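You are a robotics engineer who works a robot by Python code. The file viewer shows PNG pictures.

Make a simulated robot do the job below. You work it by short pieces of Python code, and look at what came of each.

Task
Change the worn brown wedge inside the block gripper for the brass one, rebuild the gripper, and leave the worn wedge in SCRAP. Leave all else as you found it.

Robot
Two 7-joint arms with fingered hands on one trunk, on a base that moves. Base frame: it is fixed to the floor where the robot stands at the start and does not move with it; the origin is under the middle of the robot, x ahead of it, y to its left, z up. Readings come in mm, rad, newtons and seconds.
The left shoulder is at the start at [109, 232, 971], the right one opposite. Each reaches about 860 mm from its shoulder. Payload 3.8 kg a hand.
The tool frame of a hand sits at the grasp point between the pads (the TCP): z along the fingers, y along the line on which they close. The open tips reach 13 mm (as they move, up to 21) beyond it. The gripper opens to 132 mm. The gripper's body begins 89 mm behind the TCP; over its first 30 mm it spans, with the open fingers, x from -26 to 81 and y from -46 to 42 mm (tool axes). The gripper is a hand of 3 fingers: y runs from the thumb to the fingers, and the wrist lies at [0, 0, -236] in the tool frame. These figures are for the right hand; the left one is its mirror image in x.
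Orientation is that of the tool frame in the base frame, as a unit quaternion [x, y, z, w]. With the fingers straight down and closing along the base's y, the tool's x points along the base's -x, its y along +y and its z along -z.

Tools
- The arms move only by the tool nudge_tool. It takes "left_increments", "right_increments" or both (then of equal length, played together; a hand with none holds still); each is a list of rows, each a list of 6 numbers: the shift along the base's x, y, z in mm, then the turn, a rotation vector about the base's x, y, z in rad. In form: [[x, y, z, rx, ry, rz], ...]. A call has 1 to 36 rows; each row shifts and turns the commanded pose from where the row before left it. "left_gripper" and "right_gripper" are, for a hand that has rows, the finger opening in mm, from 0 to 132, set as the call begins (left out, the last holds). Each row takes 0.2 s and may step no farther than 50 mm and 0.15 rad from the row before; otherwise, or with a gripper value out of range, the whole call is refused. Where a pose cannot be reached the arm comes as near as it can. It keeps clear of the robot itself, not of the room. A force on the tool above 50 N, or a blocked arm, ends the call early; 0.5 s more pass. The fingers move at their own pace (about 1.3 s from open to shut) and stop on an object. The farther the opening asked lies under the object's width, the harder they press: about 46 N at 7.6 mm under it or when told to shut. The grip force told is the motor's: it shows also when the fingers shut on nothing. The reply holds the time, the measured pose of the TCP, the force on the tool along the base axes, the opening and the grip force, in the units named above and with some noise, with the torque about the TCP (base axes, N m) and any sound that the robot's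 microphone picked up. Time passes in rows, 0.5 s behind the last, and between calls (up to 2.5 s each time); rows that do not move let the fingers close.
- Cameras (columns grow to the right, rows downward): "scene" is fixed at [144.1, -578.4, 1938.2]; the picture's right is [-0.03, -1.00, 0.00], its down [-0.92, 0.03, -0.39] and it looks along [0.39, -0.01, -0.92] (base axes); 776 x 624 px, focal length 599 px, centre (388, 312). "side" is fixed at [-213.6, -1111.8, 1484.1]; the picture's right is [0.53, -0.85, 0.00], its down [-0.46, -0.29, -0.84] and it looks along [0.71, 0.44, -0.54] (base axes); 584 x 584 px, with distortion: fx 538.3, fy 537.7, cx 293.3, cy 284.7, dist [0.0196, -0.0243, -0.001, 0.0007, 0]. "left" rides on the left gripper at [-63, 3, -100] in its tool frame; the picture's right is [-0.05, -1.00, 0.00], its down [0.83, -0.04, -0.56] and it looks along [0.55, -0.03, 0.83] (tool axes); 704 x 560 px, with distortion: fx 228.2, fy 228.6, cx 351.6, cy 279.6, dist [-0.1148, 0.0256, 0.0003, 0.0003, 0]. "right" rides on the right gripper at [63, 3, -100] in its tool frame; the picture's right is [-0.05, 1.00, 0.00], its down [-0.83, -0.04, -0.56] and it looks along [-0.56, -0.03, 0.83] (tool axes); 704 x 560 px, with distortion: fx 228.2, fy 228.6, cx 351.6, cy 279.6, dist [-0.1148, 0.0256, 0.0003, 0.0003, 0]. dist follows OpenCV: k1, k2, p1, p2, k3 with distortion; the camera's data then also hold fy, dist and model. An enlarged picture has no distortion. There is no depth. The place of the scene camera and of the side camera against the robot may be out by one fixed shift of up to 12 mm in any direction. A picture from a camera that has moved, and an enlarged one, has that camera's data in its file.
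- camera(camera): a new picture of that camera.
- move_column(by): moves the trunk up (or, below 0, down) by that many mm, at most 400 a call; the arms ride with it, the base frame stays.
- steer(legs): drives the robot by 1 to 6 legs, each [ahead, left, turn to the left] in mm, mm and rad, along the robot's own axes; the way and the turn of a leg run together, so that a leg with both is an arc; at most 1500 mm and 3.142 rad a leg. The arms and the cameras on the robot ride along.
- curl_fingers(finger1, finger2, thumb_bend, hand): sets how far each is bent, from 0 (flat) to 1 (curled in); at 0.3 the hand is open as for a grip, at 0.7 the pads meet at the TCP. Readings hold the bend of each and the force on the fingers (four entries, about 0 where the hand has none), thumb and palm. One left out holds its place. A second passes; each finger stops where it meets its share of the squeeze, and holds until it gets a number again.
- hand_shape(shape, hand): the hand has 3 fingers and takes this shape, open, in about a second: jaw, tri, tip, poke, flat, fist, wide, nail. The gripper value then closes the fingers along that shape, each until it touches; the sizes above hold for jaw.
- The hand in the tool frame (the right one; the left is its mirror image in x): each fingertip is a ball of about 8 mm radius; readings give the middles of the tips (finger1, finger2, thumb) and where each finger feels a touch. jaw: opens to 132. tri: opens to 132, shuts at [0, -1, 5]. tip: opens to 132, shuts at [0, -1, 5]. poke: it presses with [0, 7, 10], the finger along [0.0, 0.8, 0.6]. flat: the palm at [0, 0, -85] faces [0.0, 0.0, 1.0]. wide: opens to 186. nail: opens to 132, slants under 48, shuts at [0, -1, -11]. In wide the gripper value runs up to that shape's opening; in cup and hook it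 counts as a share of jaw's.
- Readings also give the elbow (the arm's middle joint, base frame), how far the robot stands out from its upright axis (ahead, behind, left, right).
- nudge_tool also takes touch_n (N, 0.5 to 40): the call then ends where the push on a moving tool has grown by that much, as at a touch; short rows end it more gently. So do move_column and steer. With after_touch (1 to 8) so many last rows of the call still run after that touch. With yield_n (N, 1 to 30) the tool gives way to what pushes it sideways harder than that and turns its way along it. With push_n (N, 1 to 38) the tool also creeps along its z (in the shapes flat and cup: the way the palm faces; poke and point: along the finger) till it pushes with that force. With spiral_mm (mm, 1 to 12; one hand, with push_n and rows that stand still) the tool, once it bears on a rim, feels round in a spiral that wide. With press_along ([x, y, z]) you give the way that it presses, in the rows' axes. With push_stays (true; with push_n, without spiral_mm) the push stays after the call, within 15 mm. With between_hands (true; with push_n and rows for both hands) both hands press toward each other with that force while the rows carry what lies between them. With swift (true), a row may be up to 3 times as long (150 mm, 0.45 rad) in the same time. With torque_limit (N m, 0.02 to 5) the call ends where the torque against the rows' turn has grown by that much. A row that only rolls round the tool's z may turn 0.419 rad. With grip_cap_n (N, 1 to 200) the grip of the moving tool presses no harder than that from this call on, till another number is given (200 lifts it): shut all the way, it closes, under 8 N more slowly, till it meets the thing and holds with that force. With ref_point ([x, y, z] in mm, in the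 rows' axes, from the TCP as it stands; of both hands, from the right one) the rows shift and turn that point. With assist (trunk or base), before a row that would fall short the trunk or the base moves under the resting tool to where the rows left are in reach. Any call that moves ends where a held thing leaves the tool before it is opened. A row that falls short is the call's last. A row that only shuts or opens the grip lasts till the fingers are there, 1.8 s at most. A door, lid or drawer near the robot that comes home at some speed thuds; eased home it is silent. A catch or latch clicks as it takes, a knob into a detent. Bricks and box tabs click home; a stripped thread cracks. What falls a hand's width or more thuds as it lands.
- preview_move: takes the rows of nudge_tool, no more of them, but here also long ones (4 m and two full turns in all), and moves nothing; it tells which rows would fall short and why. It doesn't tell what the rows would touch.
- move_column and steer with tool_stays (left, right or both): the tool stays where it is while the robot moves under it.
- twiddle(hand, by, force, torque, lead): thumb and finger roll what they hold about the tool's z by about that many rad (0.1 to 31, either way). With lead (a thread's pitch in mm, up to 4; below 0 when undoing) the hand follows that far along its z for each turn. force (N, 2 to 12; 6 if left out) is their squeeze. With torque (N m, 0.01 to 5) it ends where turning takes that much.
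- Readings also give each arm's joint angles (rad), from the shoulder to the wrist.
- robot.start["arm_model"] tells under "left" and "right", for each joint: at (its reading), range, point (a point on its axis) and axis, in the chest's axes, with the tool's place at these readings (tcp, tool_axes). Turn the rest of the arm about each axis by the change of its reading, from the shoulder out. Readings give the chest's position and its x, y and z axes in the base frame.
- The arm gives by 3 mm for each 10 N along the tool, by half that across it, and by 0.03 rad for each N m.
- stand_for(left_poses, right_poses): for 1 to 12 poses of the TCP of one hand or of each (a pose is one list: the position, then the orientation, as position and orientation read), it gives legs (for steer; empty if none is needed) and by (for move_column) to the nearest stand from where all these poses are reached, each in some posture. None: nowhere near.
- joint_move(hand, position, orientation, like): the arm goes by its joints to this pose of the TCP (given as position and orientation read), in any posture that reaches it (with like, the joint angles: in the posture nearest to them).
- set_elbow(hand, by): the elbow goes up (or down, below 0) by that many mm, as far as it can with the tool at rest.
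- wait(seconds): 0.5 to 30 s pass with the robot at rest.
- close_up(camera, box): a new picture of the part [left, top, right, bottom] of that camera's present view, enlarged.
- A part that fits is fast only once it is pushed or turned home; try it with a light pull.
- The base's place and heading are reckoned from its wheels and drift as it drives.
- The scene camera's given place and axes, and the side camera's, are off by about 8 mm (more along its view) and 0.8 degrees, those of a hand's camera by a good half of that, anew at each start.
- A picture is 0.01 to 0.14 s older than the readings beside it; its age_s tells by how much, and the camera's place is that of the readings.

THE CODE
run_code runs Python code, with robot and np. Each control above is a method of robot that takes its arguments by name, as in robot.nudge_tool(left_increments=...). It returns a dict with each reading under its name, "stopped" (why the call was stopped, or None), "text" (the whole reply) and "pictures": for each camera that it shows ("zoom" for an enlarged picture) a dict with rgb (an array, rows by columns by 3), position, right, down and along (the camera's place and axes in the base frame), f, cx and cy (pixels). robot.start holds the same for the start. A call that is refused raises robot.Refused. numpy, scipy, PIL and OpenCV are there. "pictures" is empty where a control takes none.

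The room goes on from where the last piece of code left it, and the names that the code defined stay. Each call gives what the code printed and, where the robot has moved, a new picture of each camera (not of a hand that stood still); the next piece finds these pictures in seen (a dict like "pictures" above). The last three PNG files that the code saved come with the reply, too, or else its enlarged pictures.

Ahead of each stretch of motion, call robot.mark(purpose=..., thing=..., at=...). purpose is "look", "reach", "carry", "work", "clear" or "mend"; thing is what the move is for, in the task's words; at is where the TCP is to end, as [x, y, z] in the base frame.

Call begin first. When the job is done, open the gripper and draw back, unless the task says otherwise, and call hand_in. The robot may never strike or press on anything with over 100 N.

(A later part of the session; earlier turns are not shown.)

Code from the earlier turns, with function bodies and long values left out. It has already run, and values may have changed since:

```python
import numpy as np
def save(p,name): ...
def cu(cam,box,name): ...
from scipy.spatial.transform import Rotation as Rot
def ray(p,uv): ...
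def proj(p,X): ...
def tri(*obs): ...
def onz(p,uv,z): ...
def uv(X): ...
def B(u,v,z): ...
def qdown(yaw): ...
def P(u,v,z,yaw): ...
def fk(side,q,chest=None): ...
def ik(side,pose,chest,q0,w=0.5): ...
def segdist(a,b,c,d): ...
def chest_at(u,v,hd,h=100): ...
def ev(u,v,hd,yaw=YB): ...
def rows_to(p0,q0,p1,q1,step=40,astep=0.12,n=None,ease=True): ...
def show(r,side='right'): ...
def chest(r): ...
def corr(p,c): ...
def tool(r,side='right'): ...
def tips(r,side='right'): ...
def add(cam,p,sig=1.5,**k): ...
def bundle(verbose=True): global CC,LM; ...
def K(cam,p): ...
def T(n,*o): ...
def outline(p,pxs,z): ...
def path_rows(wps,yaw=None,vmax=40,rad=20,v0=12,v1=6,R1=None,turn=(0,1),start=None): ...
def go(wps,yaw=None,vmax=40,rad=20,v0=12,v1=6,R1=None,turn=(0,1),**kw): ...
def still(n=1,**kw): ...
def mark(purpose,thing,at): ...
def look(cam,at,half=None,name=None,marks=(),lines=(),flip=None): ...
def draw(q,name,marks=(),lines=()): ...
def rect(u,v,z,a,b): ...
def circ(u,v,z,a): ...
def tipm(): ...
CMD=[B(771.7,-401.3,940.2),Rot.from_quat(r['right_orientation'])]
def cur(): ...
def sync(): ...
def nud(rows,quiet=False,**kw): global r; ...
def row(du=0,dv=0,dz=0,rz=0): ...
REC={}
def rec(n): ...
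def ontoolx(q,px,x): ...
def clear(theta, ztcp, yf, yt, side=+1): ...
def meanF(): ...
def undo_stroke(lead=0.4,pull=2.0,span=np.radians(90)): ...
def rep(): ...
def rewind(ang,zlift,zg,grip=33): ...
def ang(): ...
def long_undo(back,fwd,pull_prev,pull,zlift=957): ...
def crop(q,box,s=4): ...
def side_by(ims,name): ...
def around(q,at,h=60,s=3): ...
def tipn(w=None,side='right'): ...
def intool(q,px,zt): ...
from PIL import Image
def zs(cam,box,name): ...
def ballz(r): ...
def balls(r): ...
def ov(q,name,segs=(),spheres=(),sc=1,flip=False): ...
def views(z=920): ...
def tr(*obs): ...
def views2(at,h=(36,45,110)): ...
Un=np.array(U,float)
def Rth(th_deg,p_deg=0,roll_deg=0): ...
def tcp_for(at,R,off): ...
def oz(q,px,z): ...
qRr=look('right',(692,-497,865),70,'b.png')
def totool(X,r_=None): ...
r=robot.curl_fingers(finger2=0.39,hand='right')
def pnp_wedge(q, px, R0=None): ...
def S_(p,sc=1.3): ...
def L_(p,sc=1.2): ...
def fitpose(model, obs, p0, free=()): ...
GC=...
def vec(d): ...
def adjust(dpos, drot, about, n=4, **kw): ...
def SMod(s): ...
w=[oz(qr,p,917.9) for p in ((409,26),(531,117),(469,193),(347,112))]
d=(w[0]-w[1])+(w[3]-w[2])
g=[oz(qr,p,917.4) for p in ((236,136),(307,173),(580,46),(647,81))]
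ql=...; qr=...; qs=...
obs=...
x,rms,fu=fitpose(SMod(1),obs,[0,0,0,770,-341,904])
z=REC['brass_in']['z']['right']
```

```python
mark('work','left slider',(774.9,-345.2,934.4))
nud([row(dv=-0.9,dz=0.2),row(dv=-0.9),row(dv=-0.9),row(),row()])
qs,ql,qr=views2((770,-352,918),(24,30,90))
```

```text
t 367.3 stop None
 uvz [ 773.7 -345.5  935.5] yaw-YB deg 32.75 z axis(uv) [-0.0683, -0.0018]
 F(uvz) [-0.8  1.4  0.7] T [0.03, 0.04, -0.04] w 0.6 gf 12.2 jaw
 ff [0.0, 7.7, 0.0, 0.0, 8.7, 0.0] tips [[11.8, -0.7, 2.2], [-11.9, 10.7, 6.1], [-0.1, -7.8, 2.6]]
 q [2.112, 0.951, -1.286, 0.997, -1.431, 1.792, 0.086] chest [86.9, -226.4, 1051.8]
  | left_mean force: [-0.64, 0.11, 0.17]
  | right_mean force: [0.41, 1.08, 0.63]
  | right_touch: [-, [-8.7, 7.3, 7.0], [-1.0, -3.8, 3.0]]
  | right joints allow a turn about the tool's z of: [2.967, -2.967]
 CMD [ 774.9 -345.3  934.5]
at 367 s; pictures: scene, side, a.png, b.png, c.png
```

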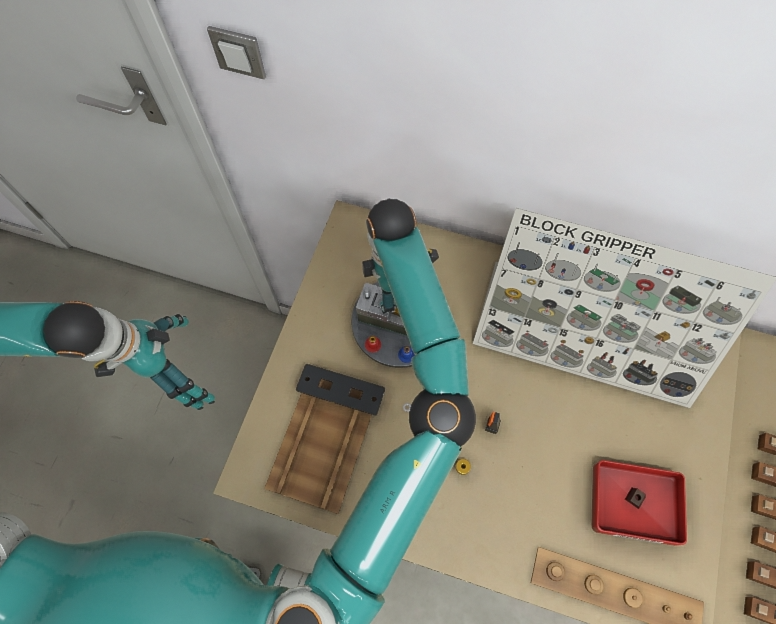

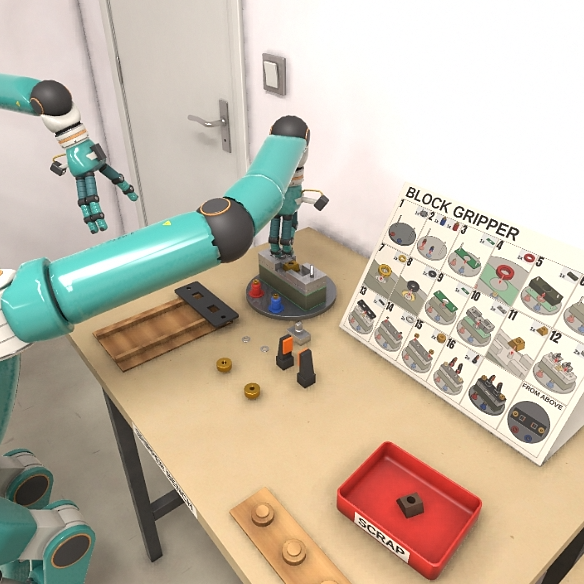

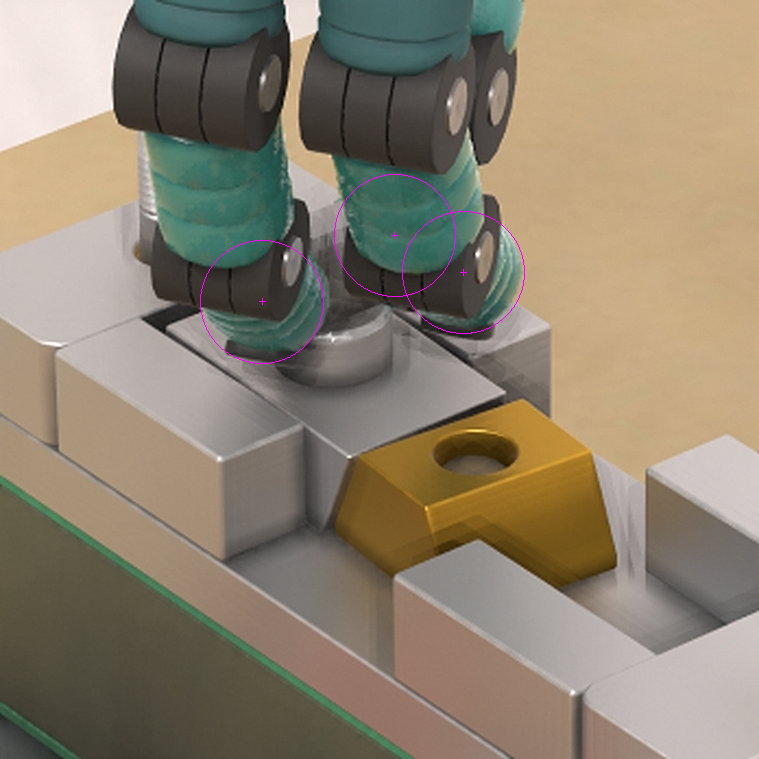

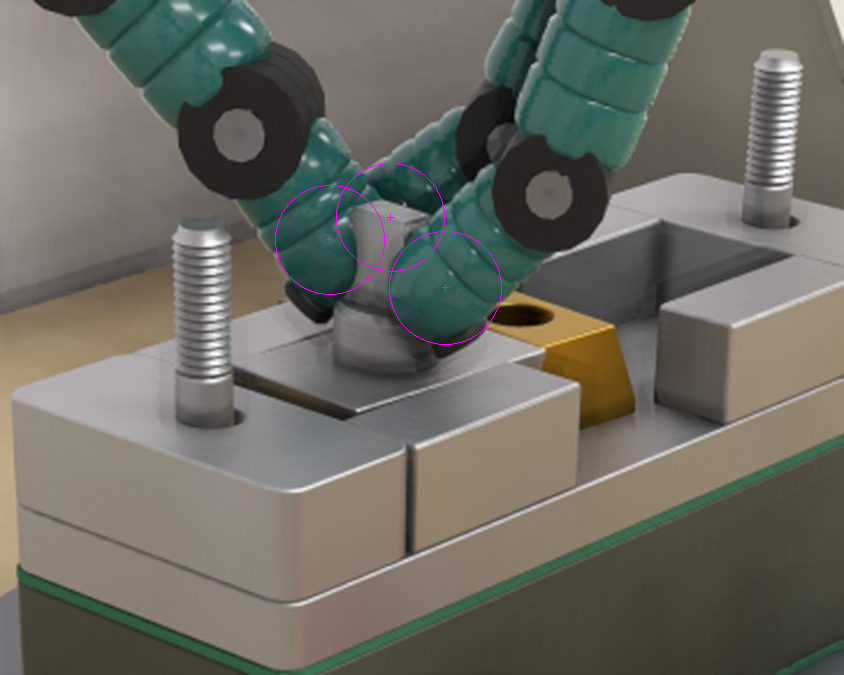

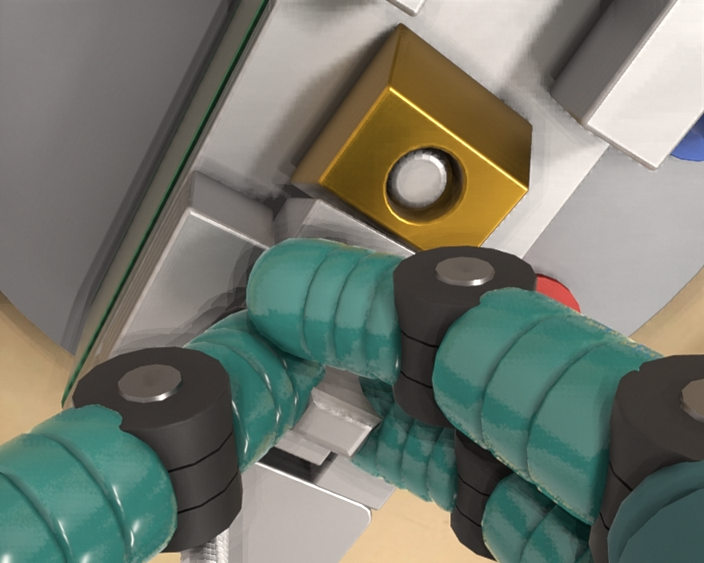

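```python
obs=[(qs,{k:S_(v) for k,v in dict(tFI=(351,458),tBI=(505,397),tFO=(167,328),bFI=(327,532)).items()},[],None),
     (ql,{k:L_(v) for k,v in dict(tFO=(357,411),tBO=(238,365),tFI=(543,349)).items()},[],None)]
x,rms,fu=fitpose(SMod(1),obs,[0,0,0,770,-341,904]); print(np.round(x,2),rms)
w=[oz(qs,S_(p),917.6) for p in ((589,450),(428,506),(360,455),(524,399))]; print(w); d=(w[0]-w[1])+(w[3]-w[2]); print('wedge yaw side',np.degrees(np.arctan2(d[1],d[0])))
w=[oz(qr,p,917.9) for p in ((390,88),(529,188),(319,183))]; print(w); d=(w[0]-w[1]); print('wedge yaw hand',np.degrees(np.arctan2(d[1],d[0])))
g=[oz(qr,p,917.4) for p in ((584,127),(656,168),(188,208),(268,249))]; print(g)
```

```text
[   0.8   -0.1   -1.3  769.2 -342.1  903.6] 0.4760953842114076
[array([ 780.8, -380.7,  917.6]), array([ 755.9, -378.4,  917.6]), array([ 757. , -362.9,  917.6]), array([ 782.4, -365.3,  917.6])]
wedge yaw side -5.338181457925137
[array([ 780.7, -379.8,  917.9]), array([ 755.7, -377.9,  917.9]), array([ 782.3, -364.1,  917.9])]
wedge yaw hand -4.346124354602508
[array([ 754.2, -388.5,  917.4]), array([ 741.2, -389.1,  917.4]), array([ 796.7, -351.8,  917.4]), array([ 783.7, -351.7,  917.4])]
at 367 s; pictures: none, as the robot has not moved
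```

```python
cs=[oz(qRr,p,853.5) for p in ((195,157),(393,35),(566,317),(386,411))]; print(cs); pR=oz(qRr,(398,320),874.4); print(pR,np.mean(cs,0))
d=(cs[3]-cs[0])+(cs[2]-cs[1]); ySR=np.degrees(np.arctan2(d[1],d[0]))-90; print(ySR)
mark('clear','left slider',(774.9,-345.3,975))
nud([row(),row()],grip=26,quiet=True)
RSR=Rth(ySR-30,2)
pc=(np.mean(cs,0)+pR)/2
tR=tcp_for((pc[0],pc[1]-0.6,868.8),RSR,[6,0.3,4.5]); print(tR)
mark('reach','right slider',tuple(tR))
c=uv(CMD[0])
go([(c[0],c[1],980),(725,-420,978),(tR[0],tR[1],945),(tR[0],tR[1],897)],vmax=36,rad=20,v0=8,R1=RSR,turn=(0.2,0.8))
qs=look('side',(770,-360,915),26,'a.png'); ql=look('left',(770,-360,915),34,'b.png'); qr=look('right',(pc[0],pc[1],868),80,'c.png')
```

```text
[array([ 701.8, -514.5,  853.5]), array([ 676.1, -515. ,  853.5]), array([ 674.6, -473.8,  853.5]), array([ 700.5, -473.1,  853.5])]
[ 687.8 -495.6  874.4] [ 688.2 -494.1  853.5]
1.9414863909143492
[ 691.3 -490.4  873.3]
t 372.0 stop None
 uvz [ 689.5 -490.7  898.5] yaw-YB deg -28.35 z axis(uv) [-0.034, 0.0183]
 F(uvz) [-0.6  0.3  0.3] T [0.01, 0.0, -0.01] w 26.0 gf 0.1 jaw
 ff [0.0, 0.1, 0.1, 0.0, 0.1, 0.0] tips [[11.7, 21.0, 4.9], [-12.0, 21.7, 4.5], [-0.5, -21.5, 3.9]]
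 q [1.969, 1.51, -1.332, 1.576, -1.333, 1.613, 1.136] chest [88.4, -227.1, 1050.2]
  | right joints allow a turn about the tool's z of: [1.745, -4.014]
 CMD [ 691.3 -490.4  897. ]
at 372 s; pictures: scene, right, side, a.png, b.png, c.png
```

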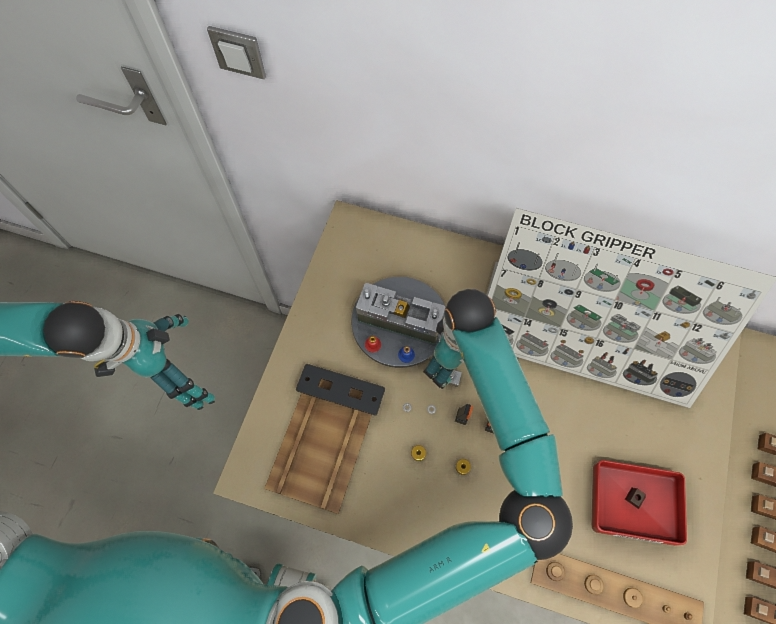

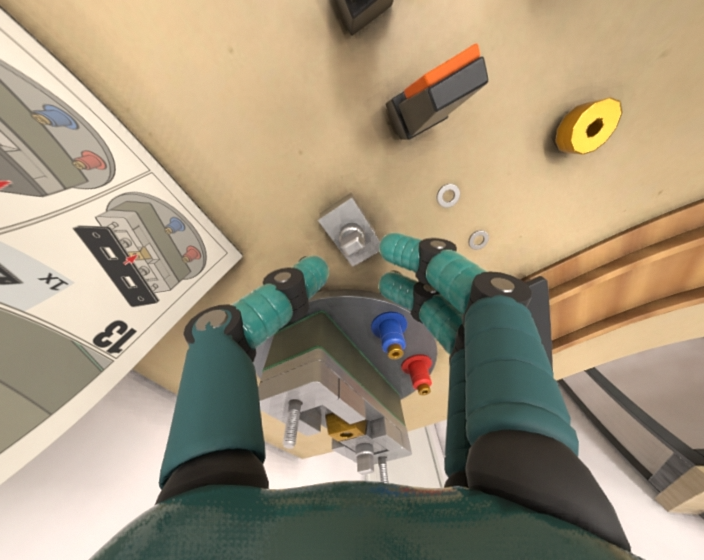

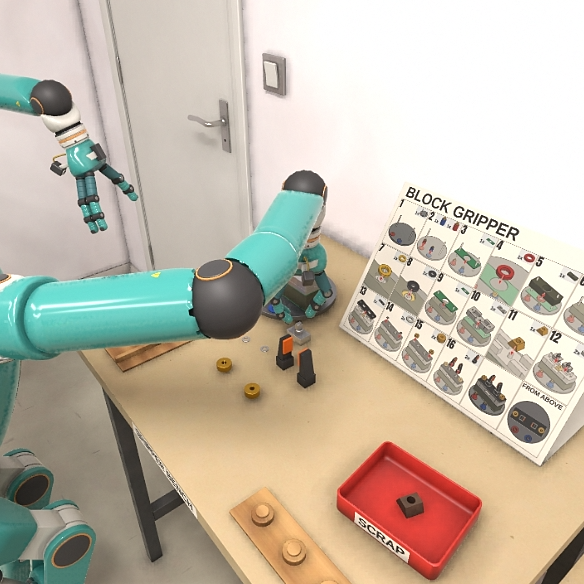

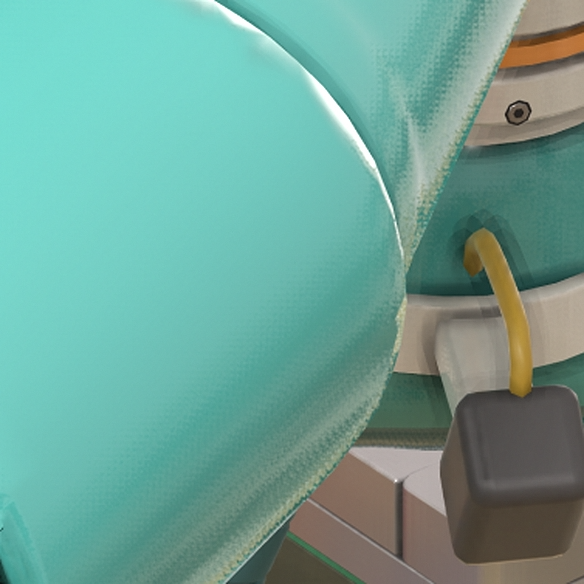

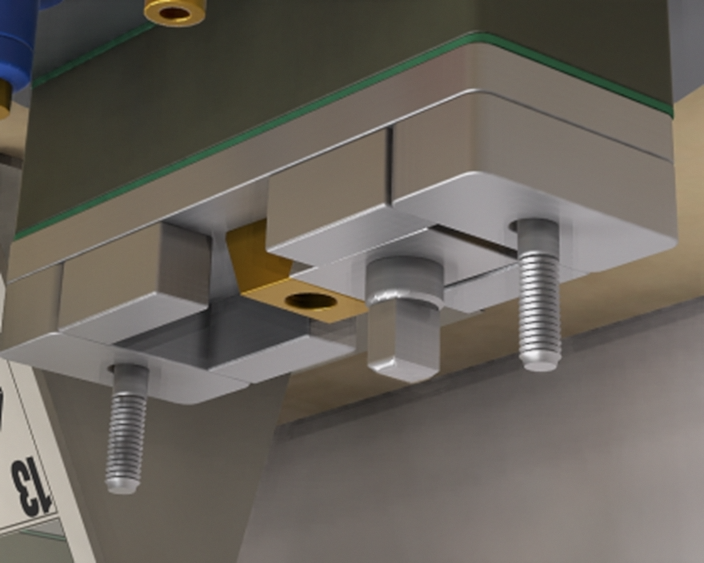

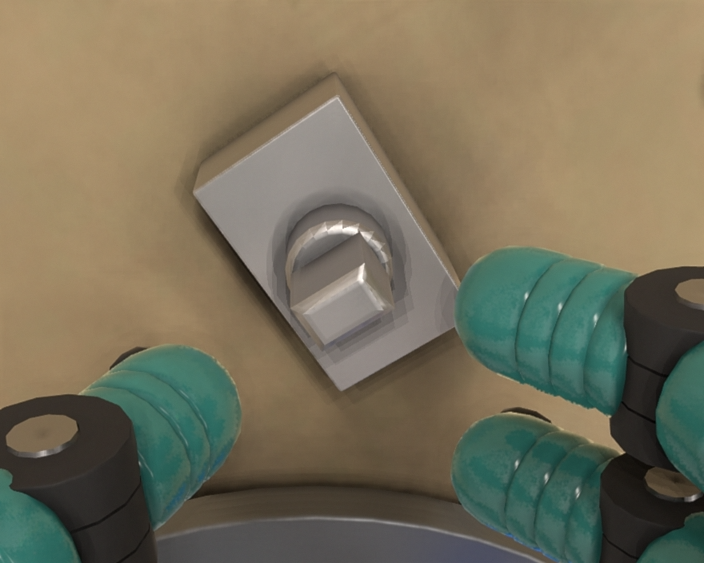

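```python
cs=[oz(qr,p,853.5) for p in ((193,191),(337,95),(342,391))]; pR=oz(qr,(341,305),874.4); print(cs,pR,(cs[1]+cs[2])/2)
ySR=np.mean([np.degrees(np.arctan2(*(cs[0]-cs[1])[[1,0]])),np.degrees(np.arctan2(*(cs[2]-cs[0])[[1,0]]))-90]); print(ySR)
meas=uv(np.array(r['right_position'])); off=meas-uv(CMD[0]); print(off)
pc=((cs[1]+cs[2])/2+pR)/2
RSR=Rth(ySR-30,2)
tR=tcp_for((pc[0],pc[1]-0.3,868.8),RSR,[6,0.3,4.5]); print(tR)
go([(tR[0]-0.6*off[0],tR[1]-0.6*off[1],873.0)],vmax=10,v0=6,v1=3,R1=RSR)
print(ballz(r))
qr=look('right',(pc[0],pc[1],868),80,'c.png')
```

```text
[array([ 703.1, -515.1,  853.5]), array([ 677.1, -515.8,  853.5]), array([ 701.6, -473.1,  853.5])] [ 689.3 -495.8  874.4] [ 689.4 -494.4  853.5]
1.7938073081577768
[-1.7 -0.4  1.5]
[ 692.6 -490.4  873.3]
t 373.1 stop None
 uvz [ 691.6 -490.9  873.7] yaw-YB deg -28.2 z axis(uv) [-0.0353, 0.0198]
 F(uvz) [ 0.1 -0.4  0.6] T [0.03, 0.03, -0.05] w 26.0 gf 0.1 jaw
 ff [0.0, 0.0, 0.1, 0.0, 0.0, 0.1] tips [[11.7, 21.0, 4.9], [-12.0, 21.7, 4.5], [-0.5, -21.5, 3.9]]
 q [1.922, 1.501, -1.34, 1.581, -1.353, 1.56, 1.134] chest [88.5, -227.1, 1050.2]
  | right joints allow a turn about the tool's z of: [1.745, -4.014]
 CMD [ 693.6 -490.1  873. ]
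[[ 667.4 -491.2  869.6]
 [ 678.  -470.   870.1]
 [ 710.6 -500.5  868.9]]
at 373 s; pictures: scene, right, side, c.png
```

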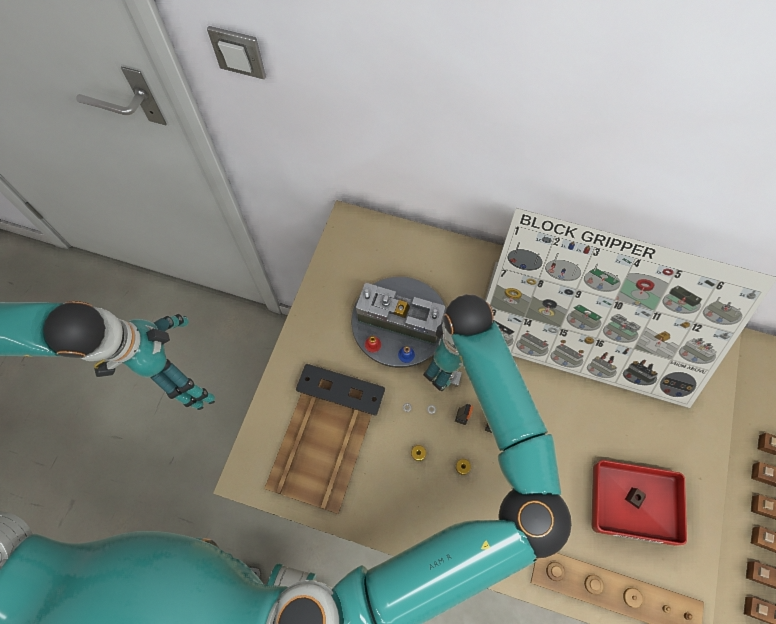

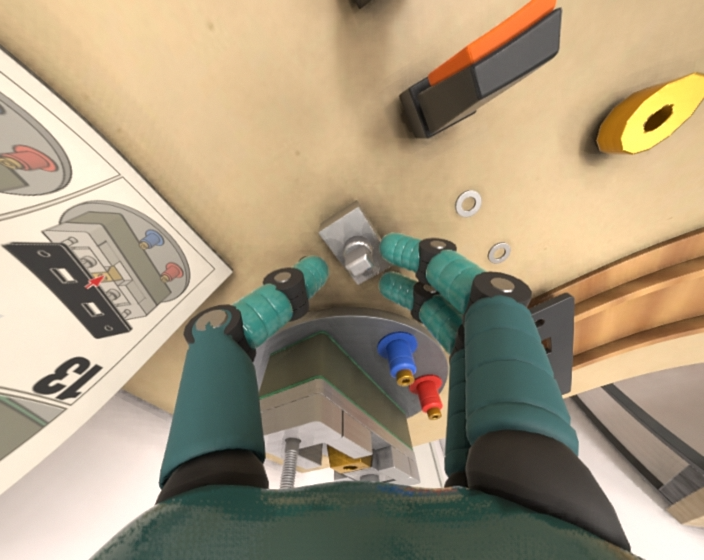

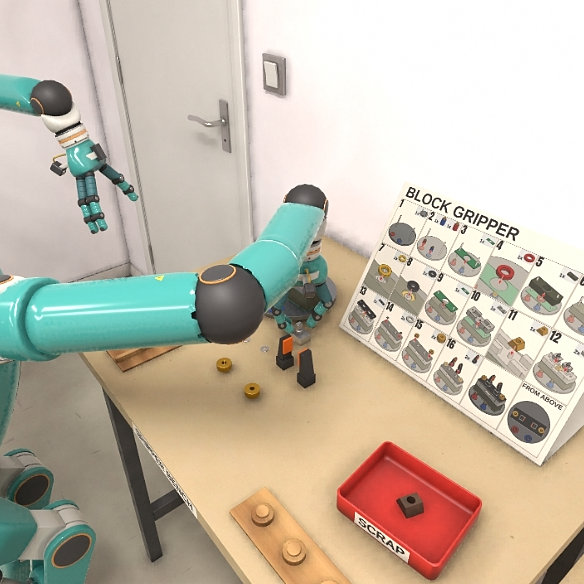

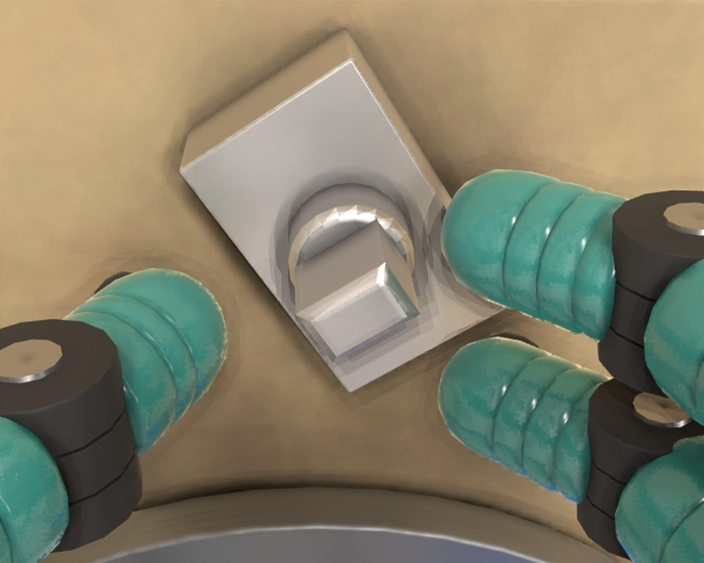

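```python
pt=totool(onz(qr,(357,311),874.4)); print(pt)
dx,dy=pt[0]-6,pt[1]-0.5
Rm=Rot.from_quat(r['right_orientation']); dd=uv(Rm.apply([dx,dy,0])); print(dd)
nud([row(du=dd[0],dv=dd[1],dz=-0.6)],quiet=True); print(ballz(r))
nud([row()]*6,grip=0,grip_cap_n=11)
print(ballz(r))
if r['right_finger forces'][0]>3:
    RSR=Rth(-31,2)
    tR=tcp_for((769.8,-402.0,933),RSR,[6,1.0,4.5]); print(tR)
    mark('carry','right slider',(tR[0],tR[1],936.5))
    c=uv(CMD[0])
    go([(c[0],c[1],945),(722,-425,968),(tR[0],tR[1],972),(tR[0],tR[1],956)],vmax=28,rad=16,v0=4,v1=4,R1=RSR)
qs,ql,qr=views2((770,-401,928),(28,36,90))
```

```text
[ 5.   0.4 -0.7]
[ 0.6  0.8 -0. ]
[[ 669.3 -490.1  868.6]
 [ 679.9 -468.8  869.1]
 [ 712.6 -499.4  867.9]]
t 375.9 stop None
 uvz [ 693.5 -489.8  872.7] yaw-YB deg -28.2 z axis(uv) [-0.0353, 0.0198]
 F(uvz) [-0.6  0.2  2.1] T [0.0, -0.02, 0.0] w 2.8 gf 5.4 jaw
 ff [4.1, 0.0, 0.0, 0.0, 4.0, 0.0] tips [[12.2, 13.0, 4.5], [-11.8, 3.5, 4.3], [-0.2, -10.2, 4.2]]
 q [1.922, 1.497, -1.34, 1.58, -1.354, 1.56, 1.136] chest [88.3, -227.0, 1050.2]
  | left_mean force: [-0.05, -0.11, 0.03]
  | right_mean force: [0.07, 0.1, 0.54]
  | right_touch: [[8.7, 7.1, 6.4], -, [2.8, -4.3, 3.9]]
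  | right joints allow a turn about the tool's z of: [1.745, -4.014]
 CMD [ 694.2 -489.3  872.4]
[[ 676.2 -494.3  868.7]
 [ 695.9 -477.6  868.6]
 [ 702.5 -494.3  868.1]]
[ 773.9 -397.5  937.5]
t 378.4 stop None
 uvz [ 772.9 -398.   956.4] yaw-YB deg -31.39 z axis(uv) [-0.0363, 0.0195]
 F(uvz) [-0.6 -0.  -1.4] T [0.01, -0.02, -0.02] w 2.6 gf 11.0 jaw
 ff [6.8, 0.0, 0.0, 0.1, 7.7, 0.0] tips [[11.8, 11.9, 5.6], [-12.0, 0.9, 2.0], [-0.3, -8.5, 2.9]]
 q [2.133, 1.093, -1.316, 1.063, -1.389, 1.777, 1.134] chest [86.7, -226.0, 1052.8]
  | right_touch: [[9.0, 8.1, 5.2], -, [1.9, -2.9, 3.7]]
  | right joints allow a turn about the tool's z of: [1.92, -4.014]
 CMD [ 773.9 -397.5  956. ]
at 378 s; pictures: scene, right, side, a.png, b.png, c.png
```

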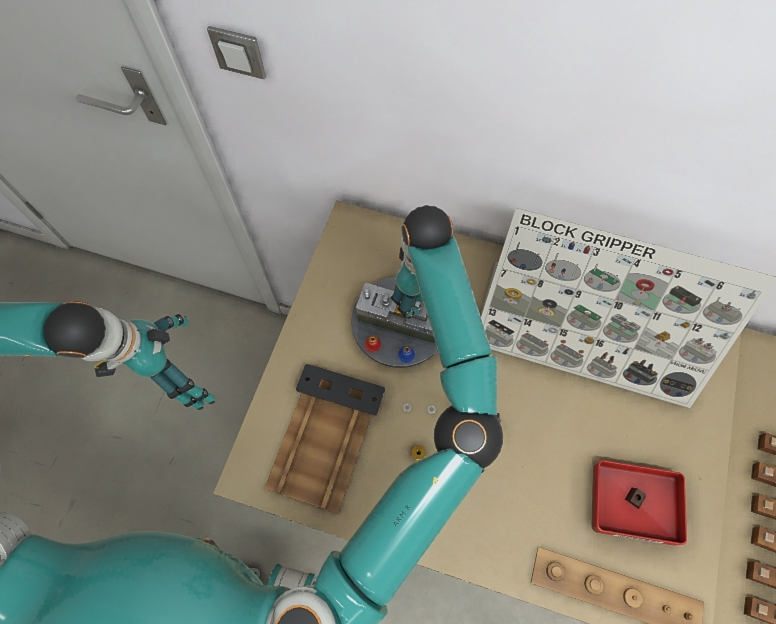

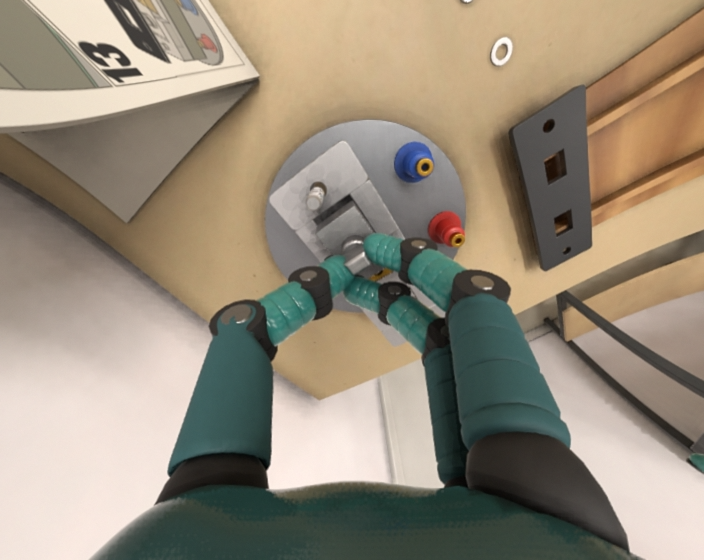

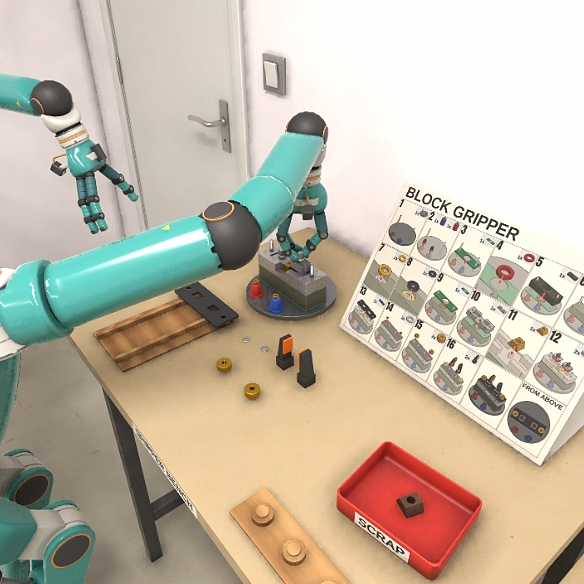

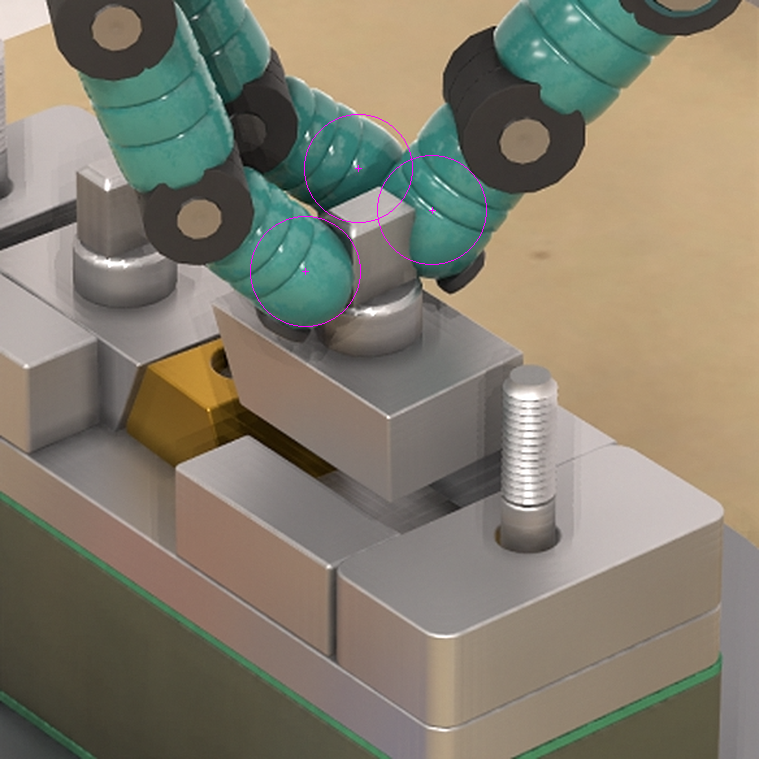

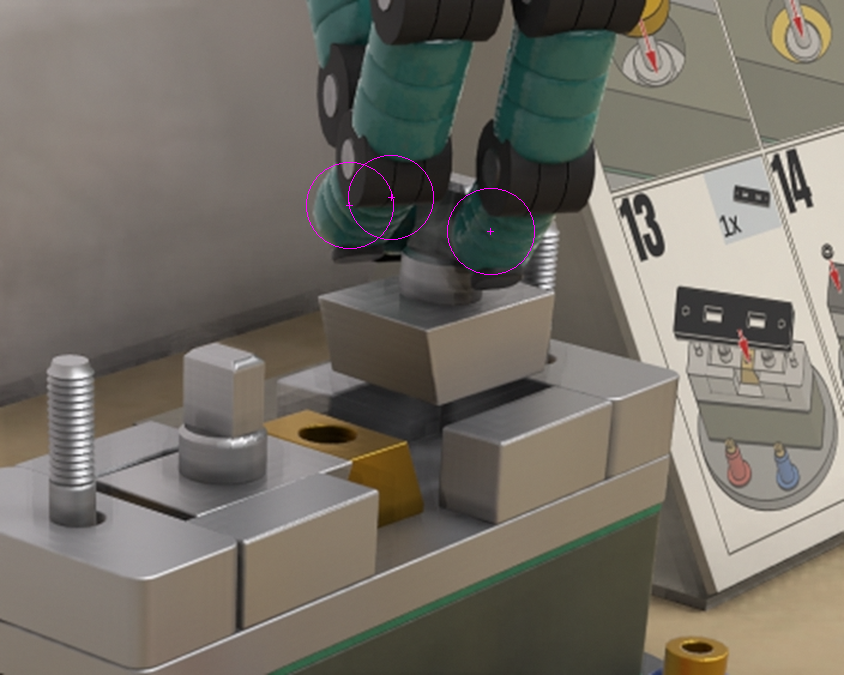

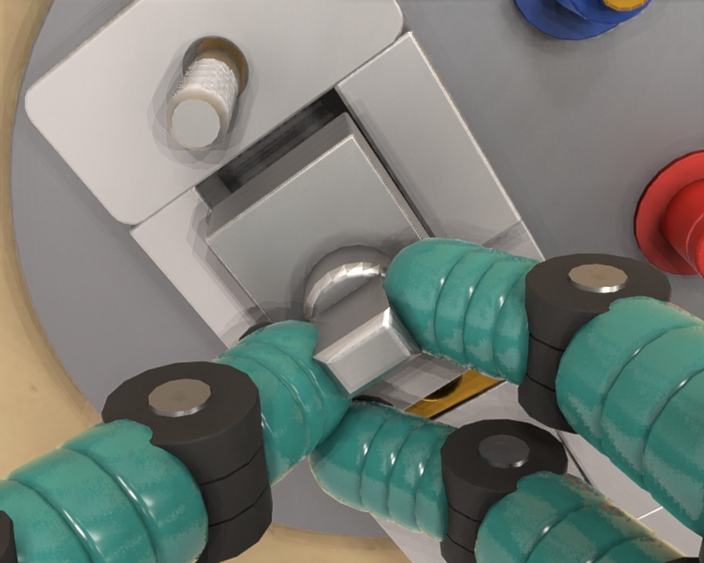

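```python
obs=[(qs,{k:S_(v) for k,v in dict(tFO=(391,417),tBO=(522,354),tFI=(213,306),bFO=(392,502),bFI=(239,401)).items()},[],None),
     (ql,{k:L_(v) for k,v in dict(tFI=(427,330),tBI=(319,297),tFO=(554,292),bFI=(440,405),bBI=(334,369),bFO=(549,366)).items()},[],None),
     (qr,dict(tBO=(206,240),tFO=(351,136),bFO=(346,114)),[(GC['ReB'],(195,188)),(GC['ReF'],(336,87))],0)]
x,rms,fu=fitpose(SMod(-1),obs,[0,0,0,770,-401,921]); print(np.round(x,2),rms)
for k,a,b in (('RFi',(249,437),(444,428)),('RFo',(178,468),(499,447)),('Lpost',(124,171),(223,352))): print(k,tr((qs,S_(a)),(ql,L_(b))))
```

```text
[   0.7   -1.4    0.8  768.1 -402.2  923.4    0.5   -1.1   -1. ] 0.36958420927329994
RFi (array([ 755.1, -389.9,  917.8]), [[-0.3, 0.8], [0.4, 0.7]])
RFo (array([ 742. , -389.5,  917.3]), [[-0.3, 0.8], [0.4, 0.7]])
Lpost (array([ 769.3, -342.3,  938. ]), [[0.7, -2.0], [-1.0, -1.9]])
at 378 s; pictures: none, as the robot has not moved
```

```python
def attach(x):
    # remember a part's pose relative to the tool
    Rm=Rot.from_quat(r['right_orientation']); P=np.array(r['right_position'],float)
    RBm=Rot.from_rotvec([0,0,np.arctan2(Un[1],Un[0])])
    return (Rm.inv()*RBm*Rot.from_rotvec(np.radians(x[:3])), Rm.inv().apply(B(*x[3:6])-P))
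def partpose(a):
    Rm=Rot.from_quat(r['right_orientation']); P=np.array(r['right_position'],float)
    RBm=Rot.from_rotvec([0,0,np.arctan2(Un[1],Un[0])])
    return np.concatenate([np.degrees((RBm.inv()*Rm*a[0]).as_rotvec()), uv(P+Rm.apply(a[1]))])
A=attach(x)
adjust((769.4-x[3],-401.8-x[4],-4.0),(-x[0],-x[1],-0.2-x[2]),x[3:6],3)
print(np.round(partpose(A),1))
qs,ql,qr=views2((770,-401,925),(28,36,90))
```

```text
t 379.3 stop None
 uvz [ 773.9 -397.6  952.4] yaw-YB deg -32.16 z axis(uv) [-0.0659, 0.0089]
 F(uvz) [ 0.8  0.5 -1. ] T [0.03, -0.01, 0.02] w 3.2 gf 11.0 jaw
 ff [8.0, 0.0, 0.1, 0.1, 8.9, 0.0] tips [[12.1, 11.6, 5.3], [-12.0, 0.9, 2.0], [-0.3, -8.5, 2.9]]
 q [2.135, 1.063, -1.326, 1.011, -1.391, 1.799, 1.124] chest [86.8, -225.9, 1052.8]
  | right_touch: [[9.0, 8.0, 4.9], -, [3.1, -3.1, 3.5]]
  | right joints allow a turn about the tool's z of: [1.92, -4.014]
 CMD [ 776.  -396.8  951.8]
[   0.1    0.3    0.1  768.2 -402.1  919.6]
at 379 s; pictures: scene, right, side, a.png, b.png, c.png
```

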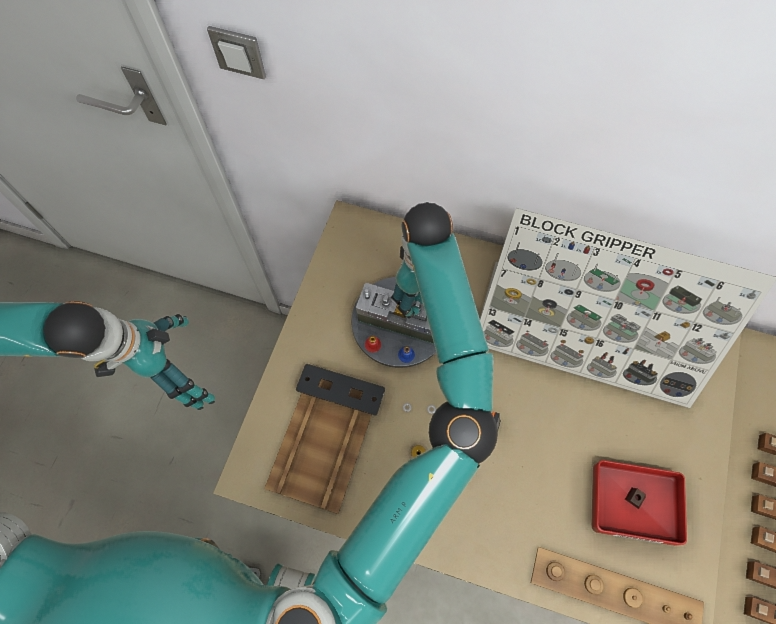

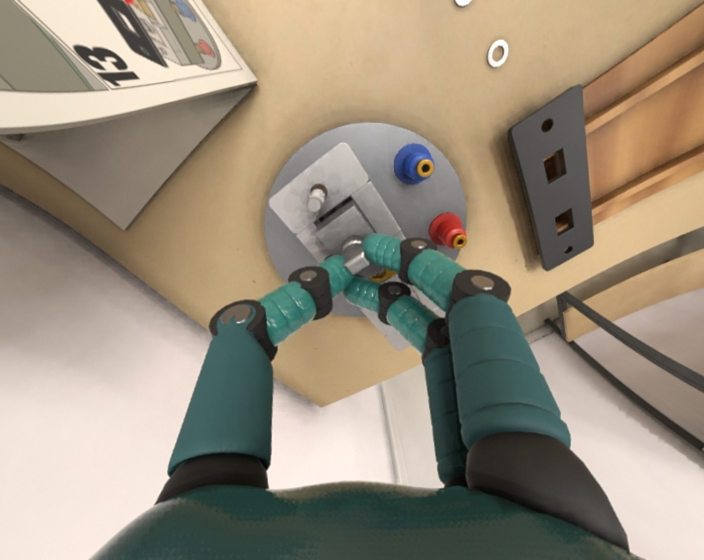

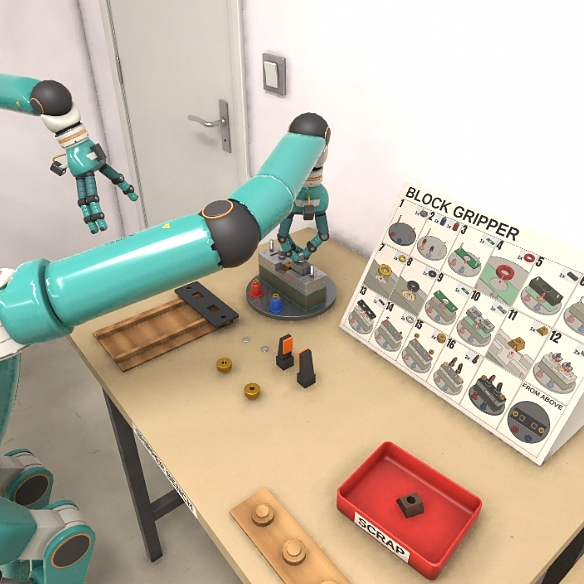

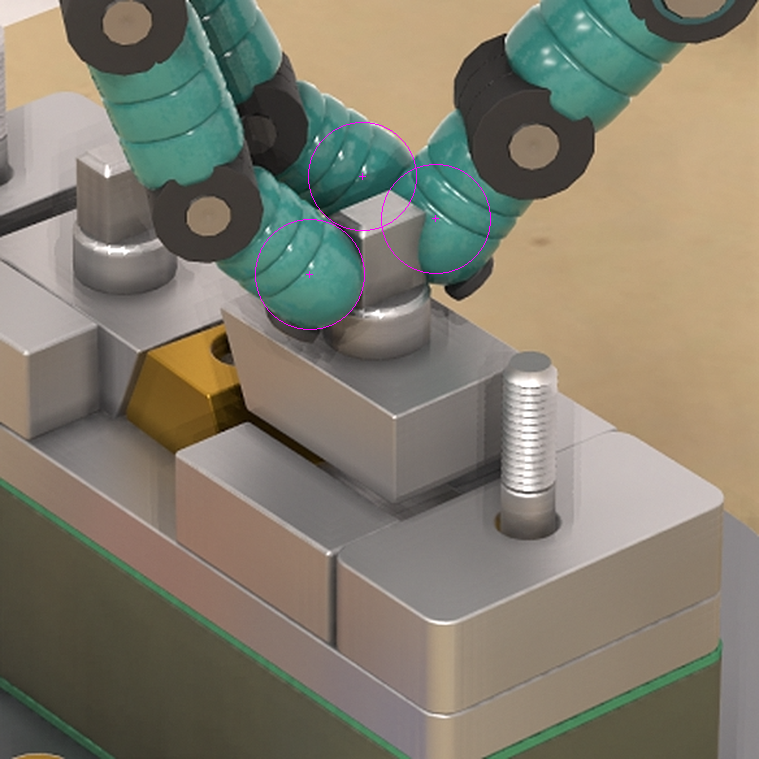

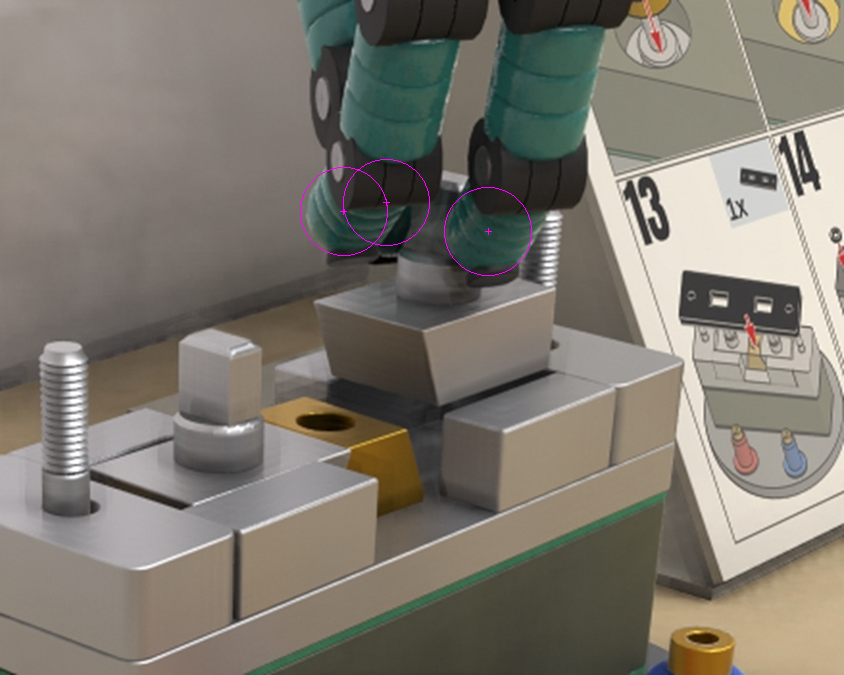

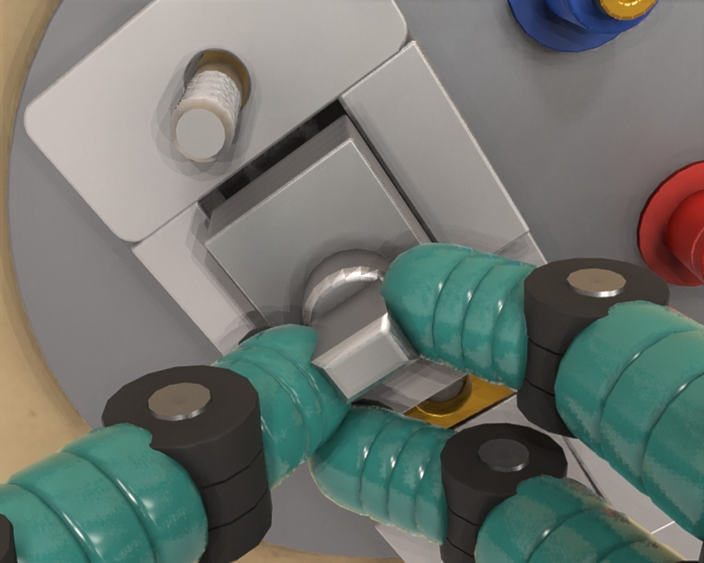

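```python
obs=[(qs,{k:S_(v) for k,v in dict(tFO=(397,415),tFI=(222,304),bFO=(397,501),bFI=(246,405)).items()},[],None),
     (ql,{k:L_(v) for k,v in dict(tFI=(424,330),tBI=(315,301),tFO=(555,289),bFI=(439,406),bBI=(331,374),bFO=(551,364)).items()},[],None),
     (qr,dict(tBO=(205,243),tFO=(350,139),bFO=(345,115)),[(GC['ReB'],(197,202)),(GC['ReF'],(339,96))],0)]
x,rms,fu=fitpose(SMod(-1),obs,[0,0,0,770,-401,921]); print(np.round(x,2),rms)
if abs(x[3]-769.3)<1.3 and abs(x[2])<1.5 and abs(x[4]+401.8)<1.5:
    z0=r['right_position'][2]
    nud([row(du=769.3-x[3],dv=-401.6-x[4],dz=-1)]+[row(dz=-2)]*7+[row(dz=-1)]*5,touch_n=4)
    print('sank',z0-r['right_position'][2], 'expected',x[5]-903.4)
    qs,ql,qr=views2((770,-395,918),(28,36,90))
```

```text
[   0.     0.9    0.1  768.8 -402.8  920.2   -0.6   -0.5    0.6] 0.3676831731909557
t 382.5 stop stopped in row 13 (right hand): the force on the tool changed by as much as was asked; the commanded pose now lies on the row's line, as far along as the tool got
 uvz [ 775.  -395.   934.9] yaw-YB deg -32.16 z axis(uv) [-0.0631, 0.0086]
 F(uvz) [-0.1  0.5  1.2] T [-0.01, -0.02, -0.01] w 2.7 gf 10.4 jaw
 ff [8.3, 0.1, 0.0, 0.0, 9.0, 0.0] tips [[12.1, 11.6, 5.3], [-12.0, 0.9, 2.0], [-0.1, -9.5, 3.8]]
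 q [2.103, 1.065, -1.326, 1.037, -1.396, 1.766, 1.138] chest [86.5, -225.9, 1052.8]
  | right_touch: [[8.6, 7.4, 5.1], -, [2.6, -3.4, 3.6]]
  | right joints allow a turn about the tool's z of: [1.92, -4.014]
  | stopped in row 13 (right hand): the force on the tool changed by as much as was asked; the commanded pose now lies on the row's line, as far along as the tool got
 CMD [ 775.  -395.   934.9]
sank 17.5 expected 16.774004085449064
at 382 s; pictures: scene, right, side, a.png, b.png, c.png
```

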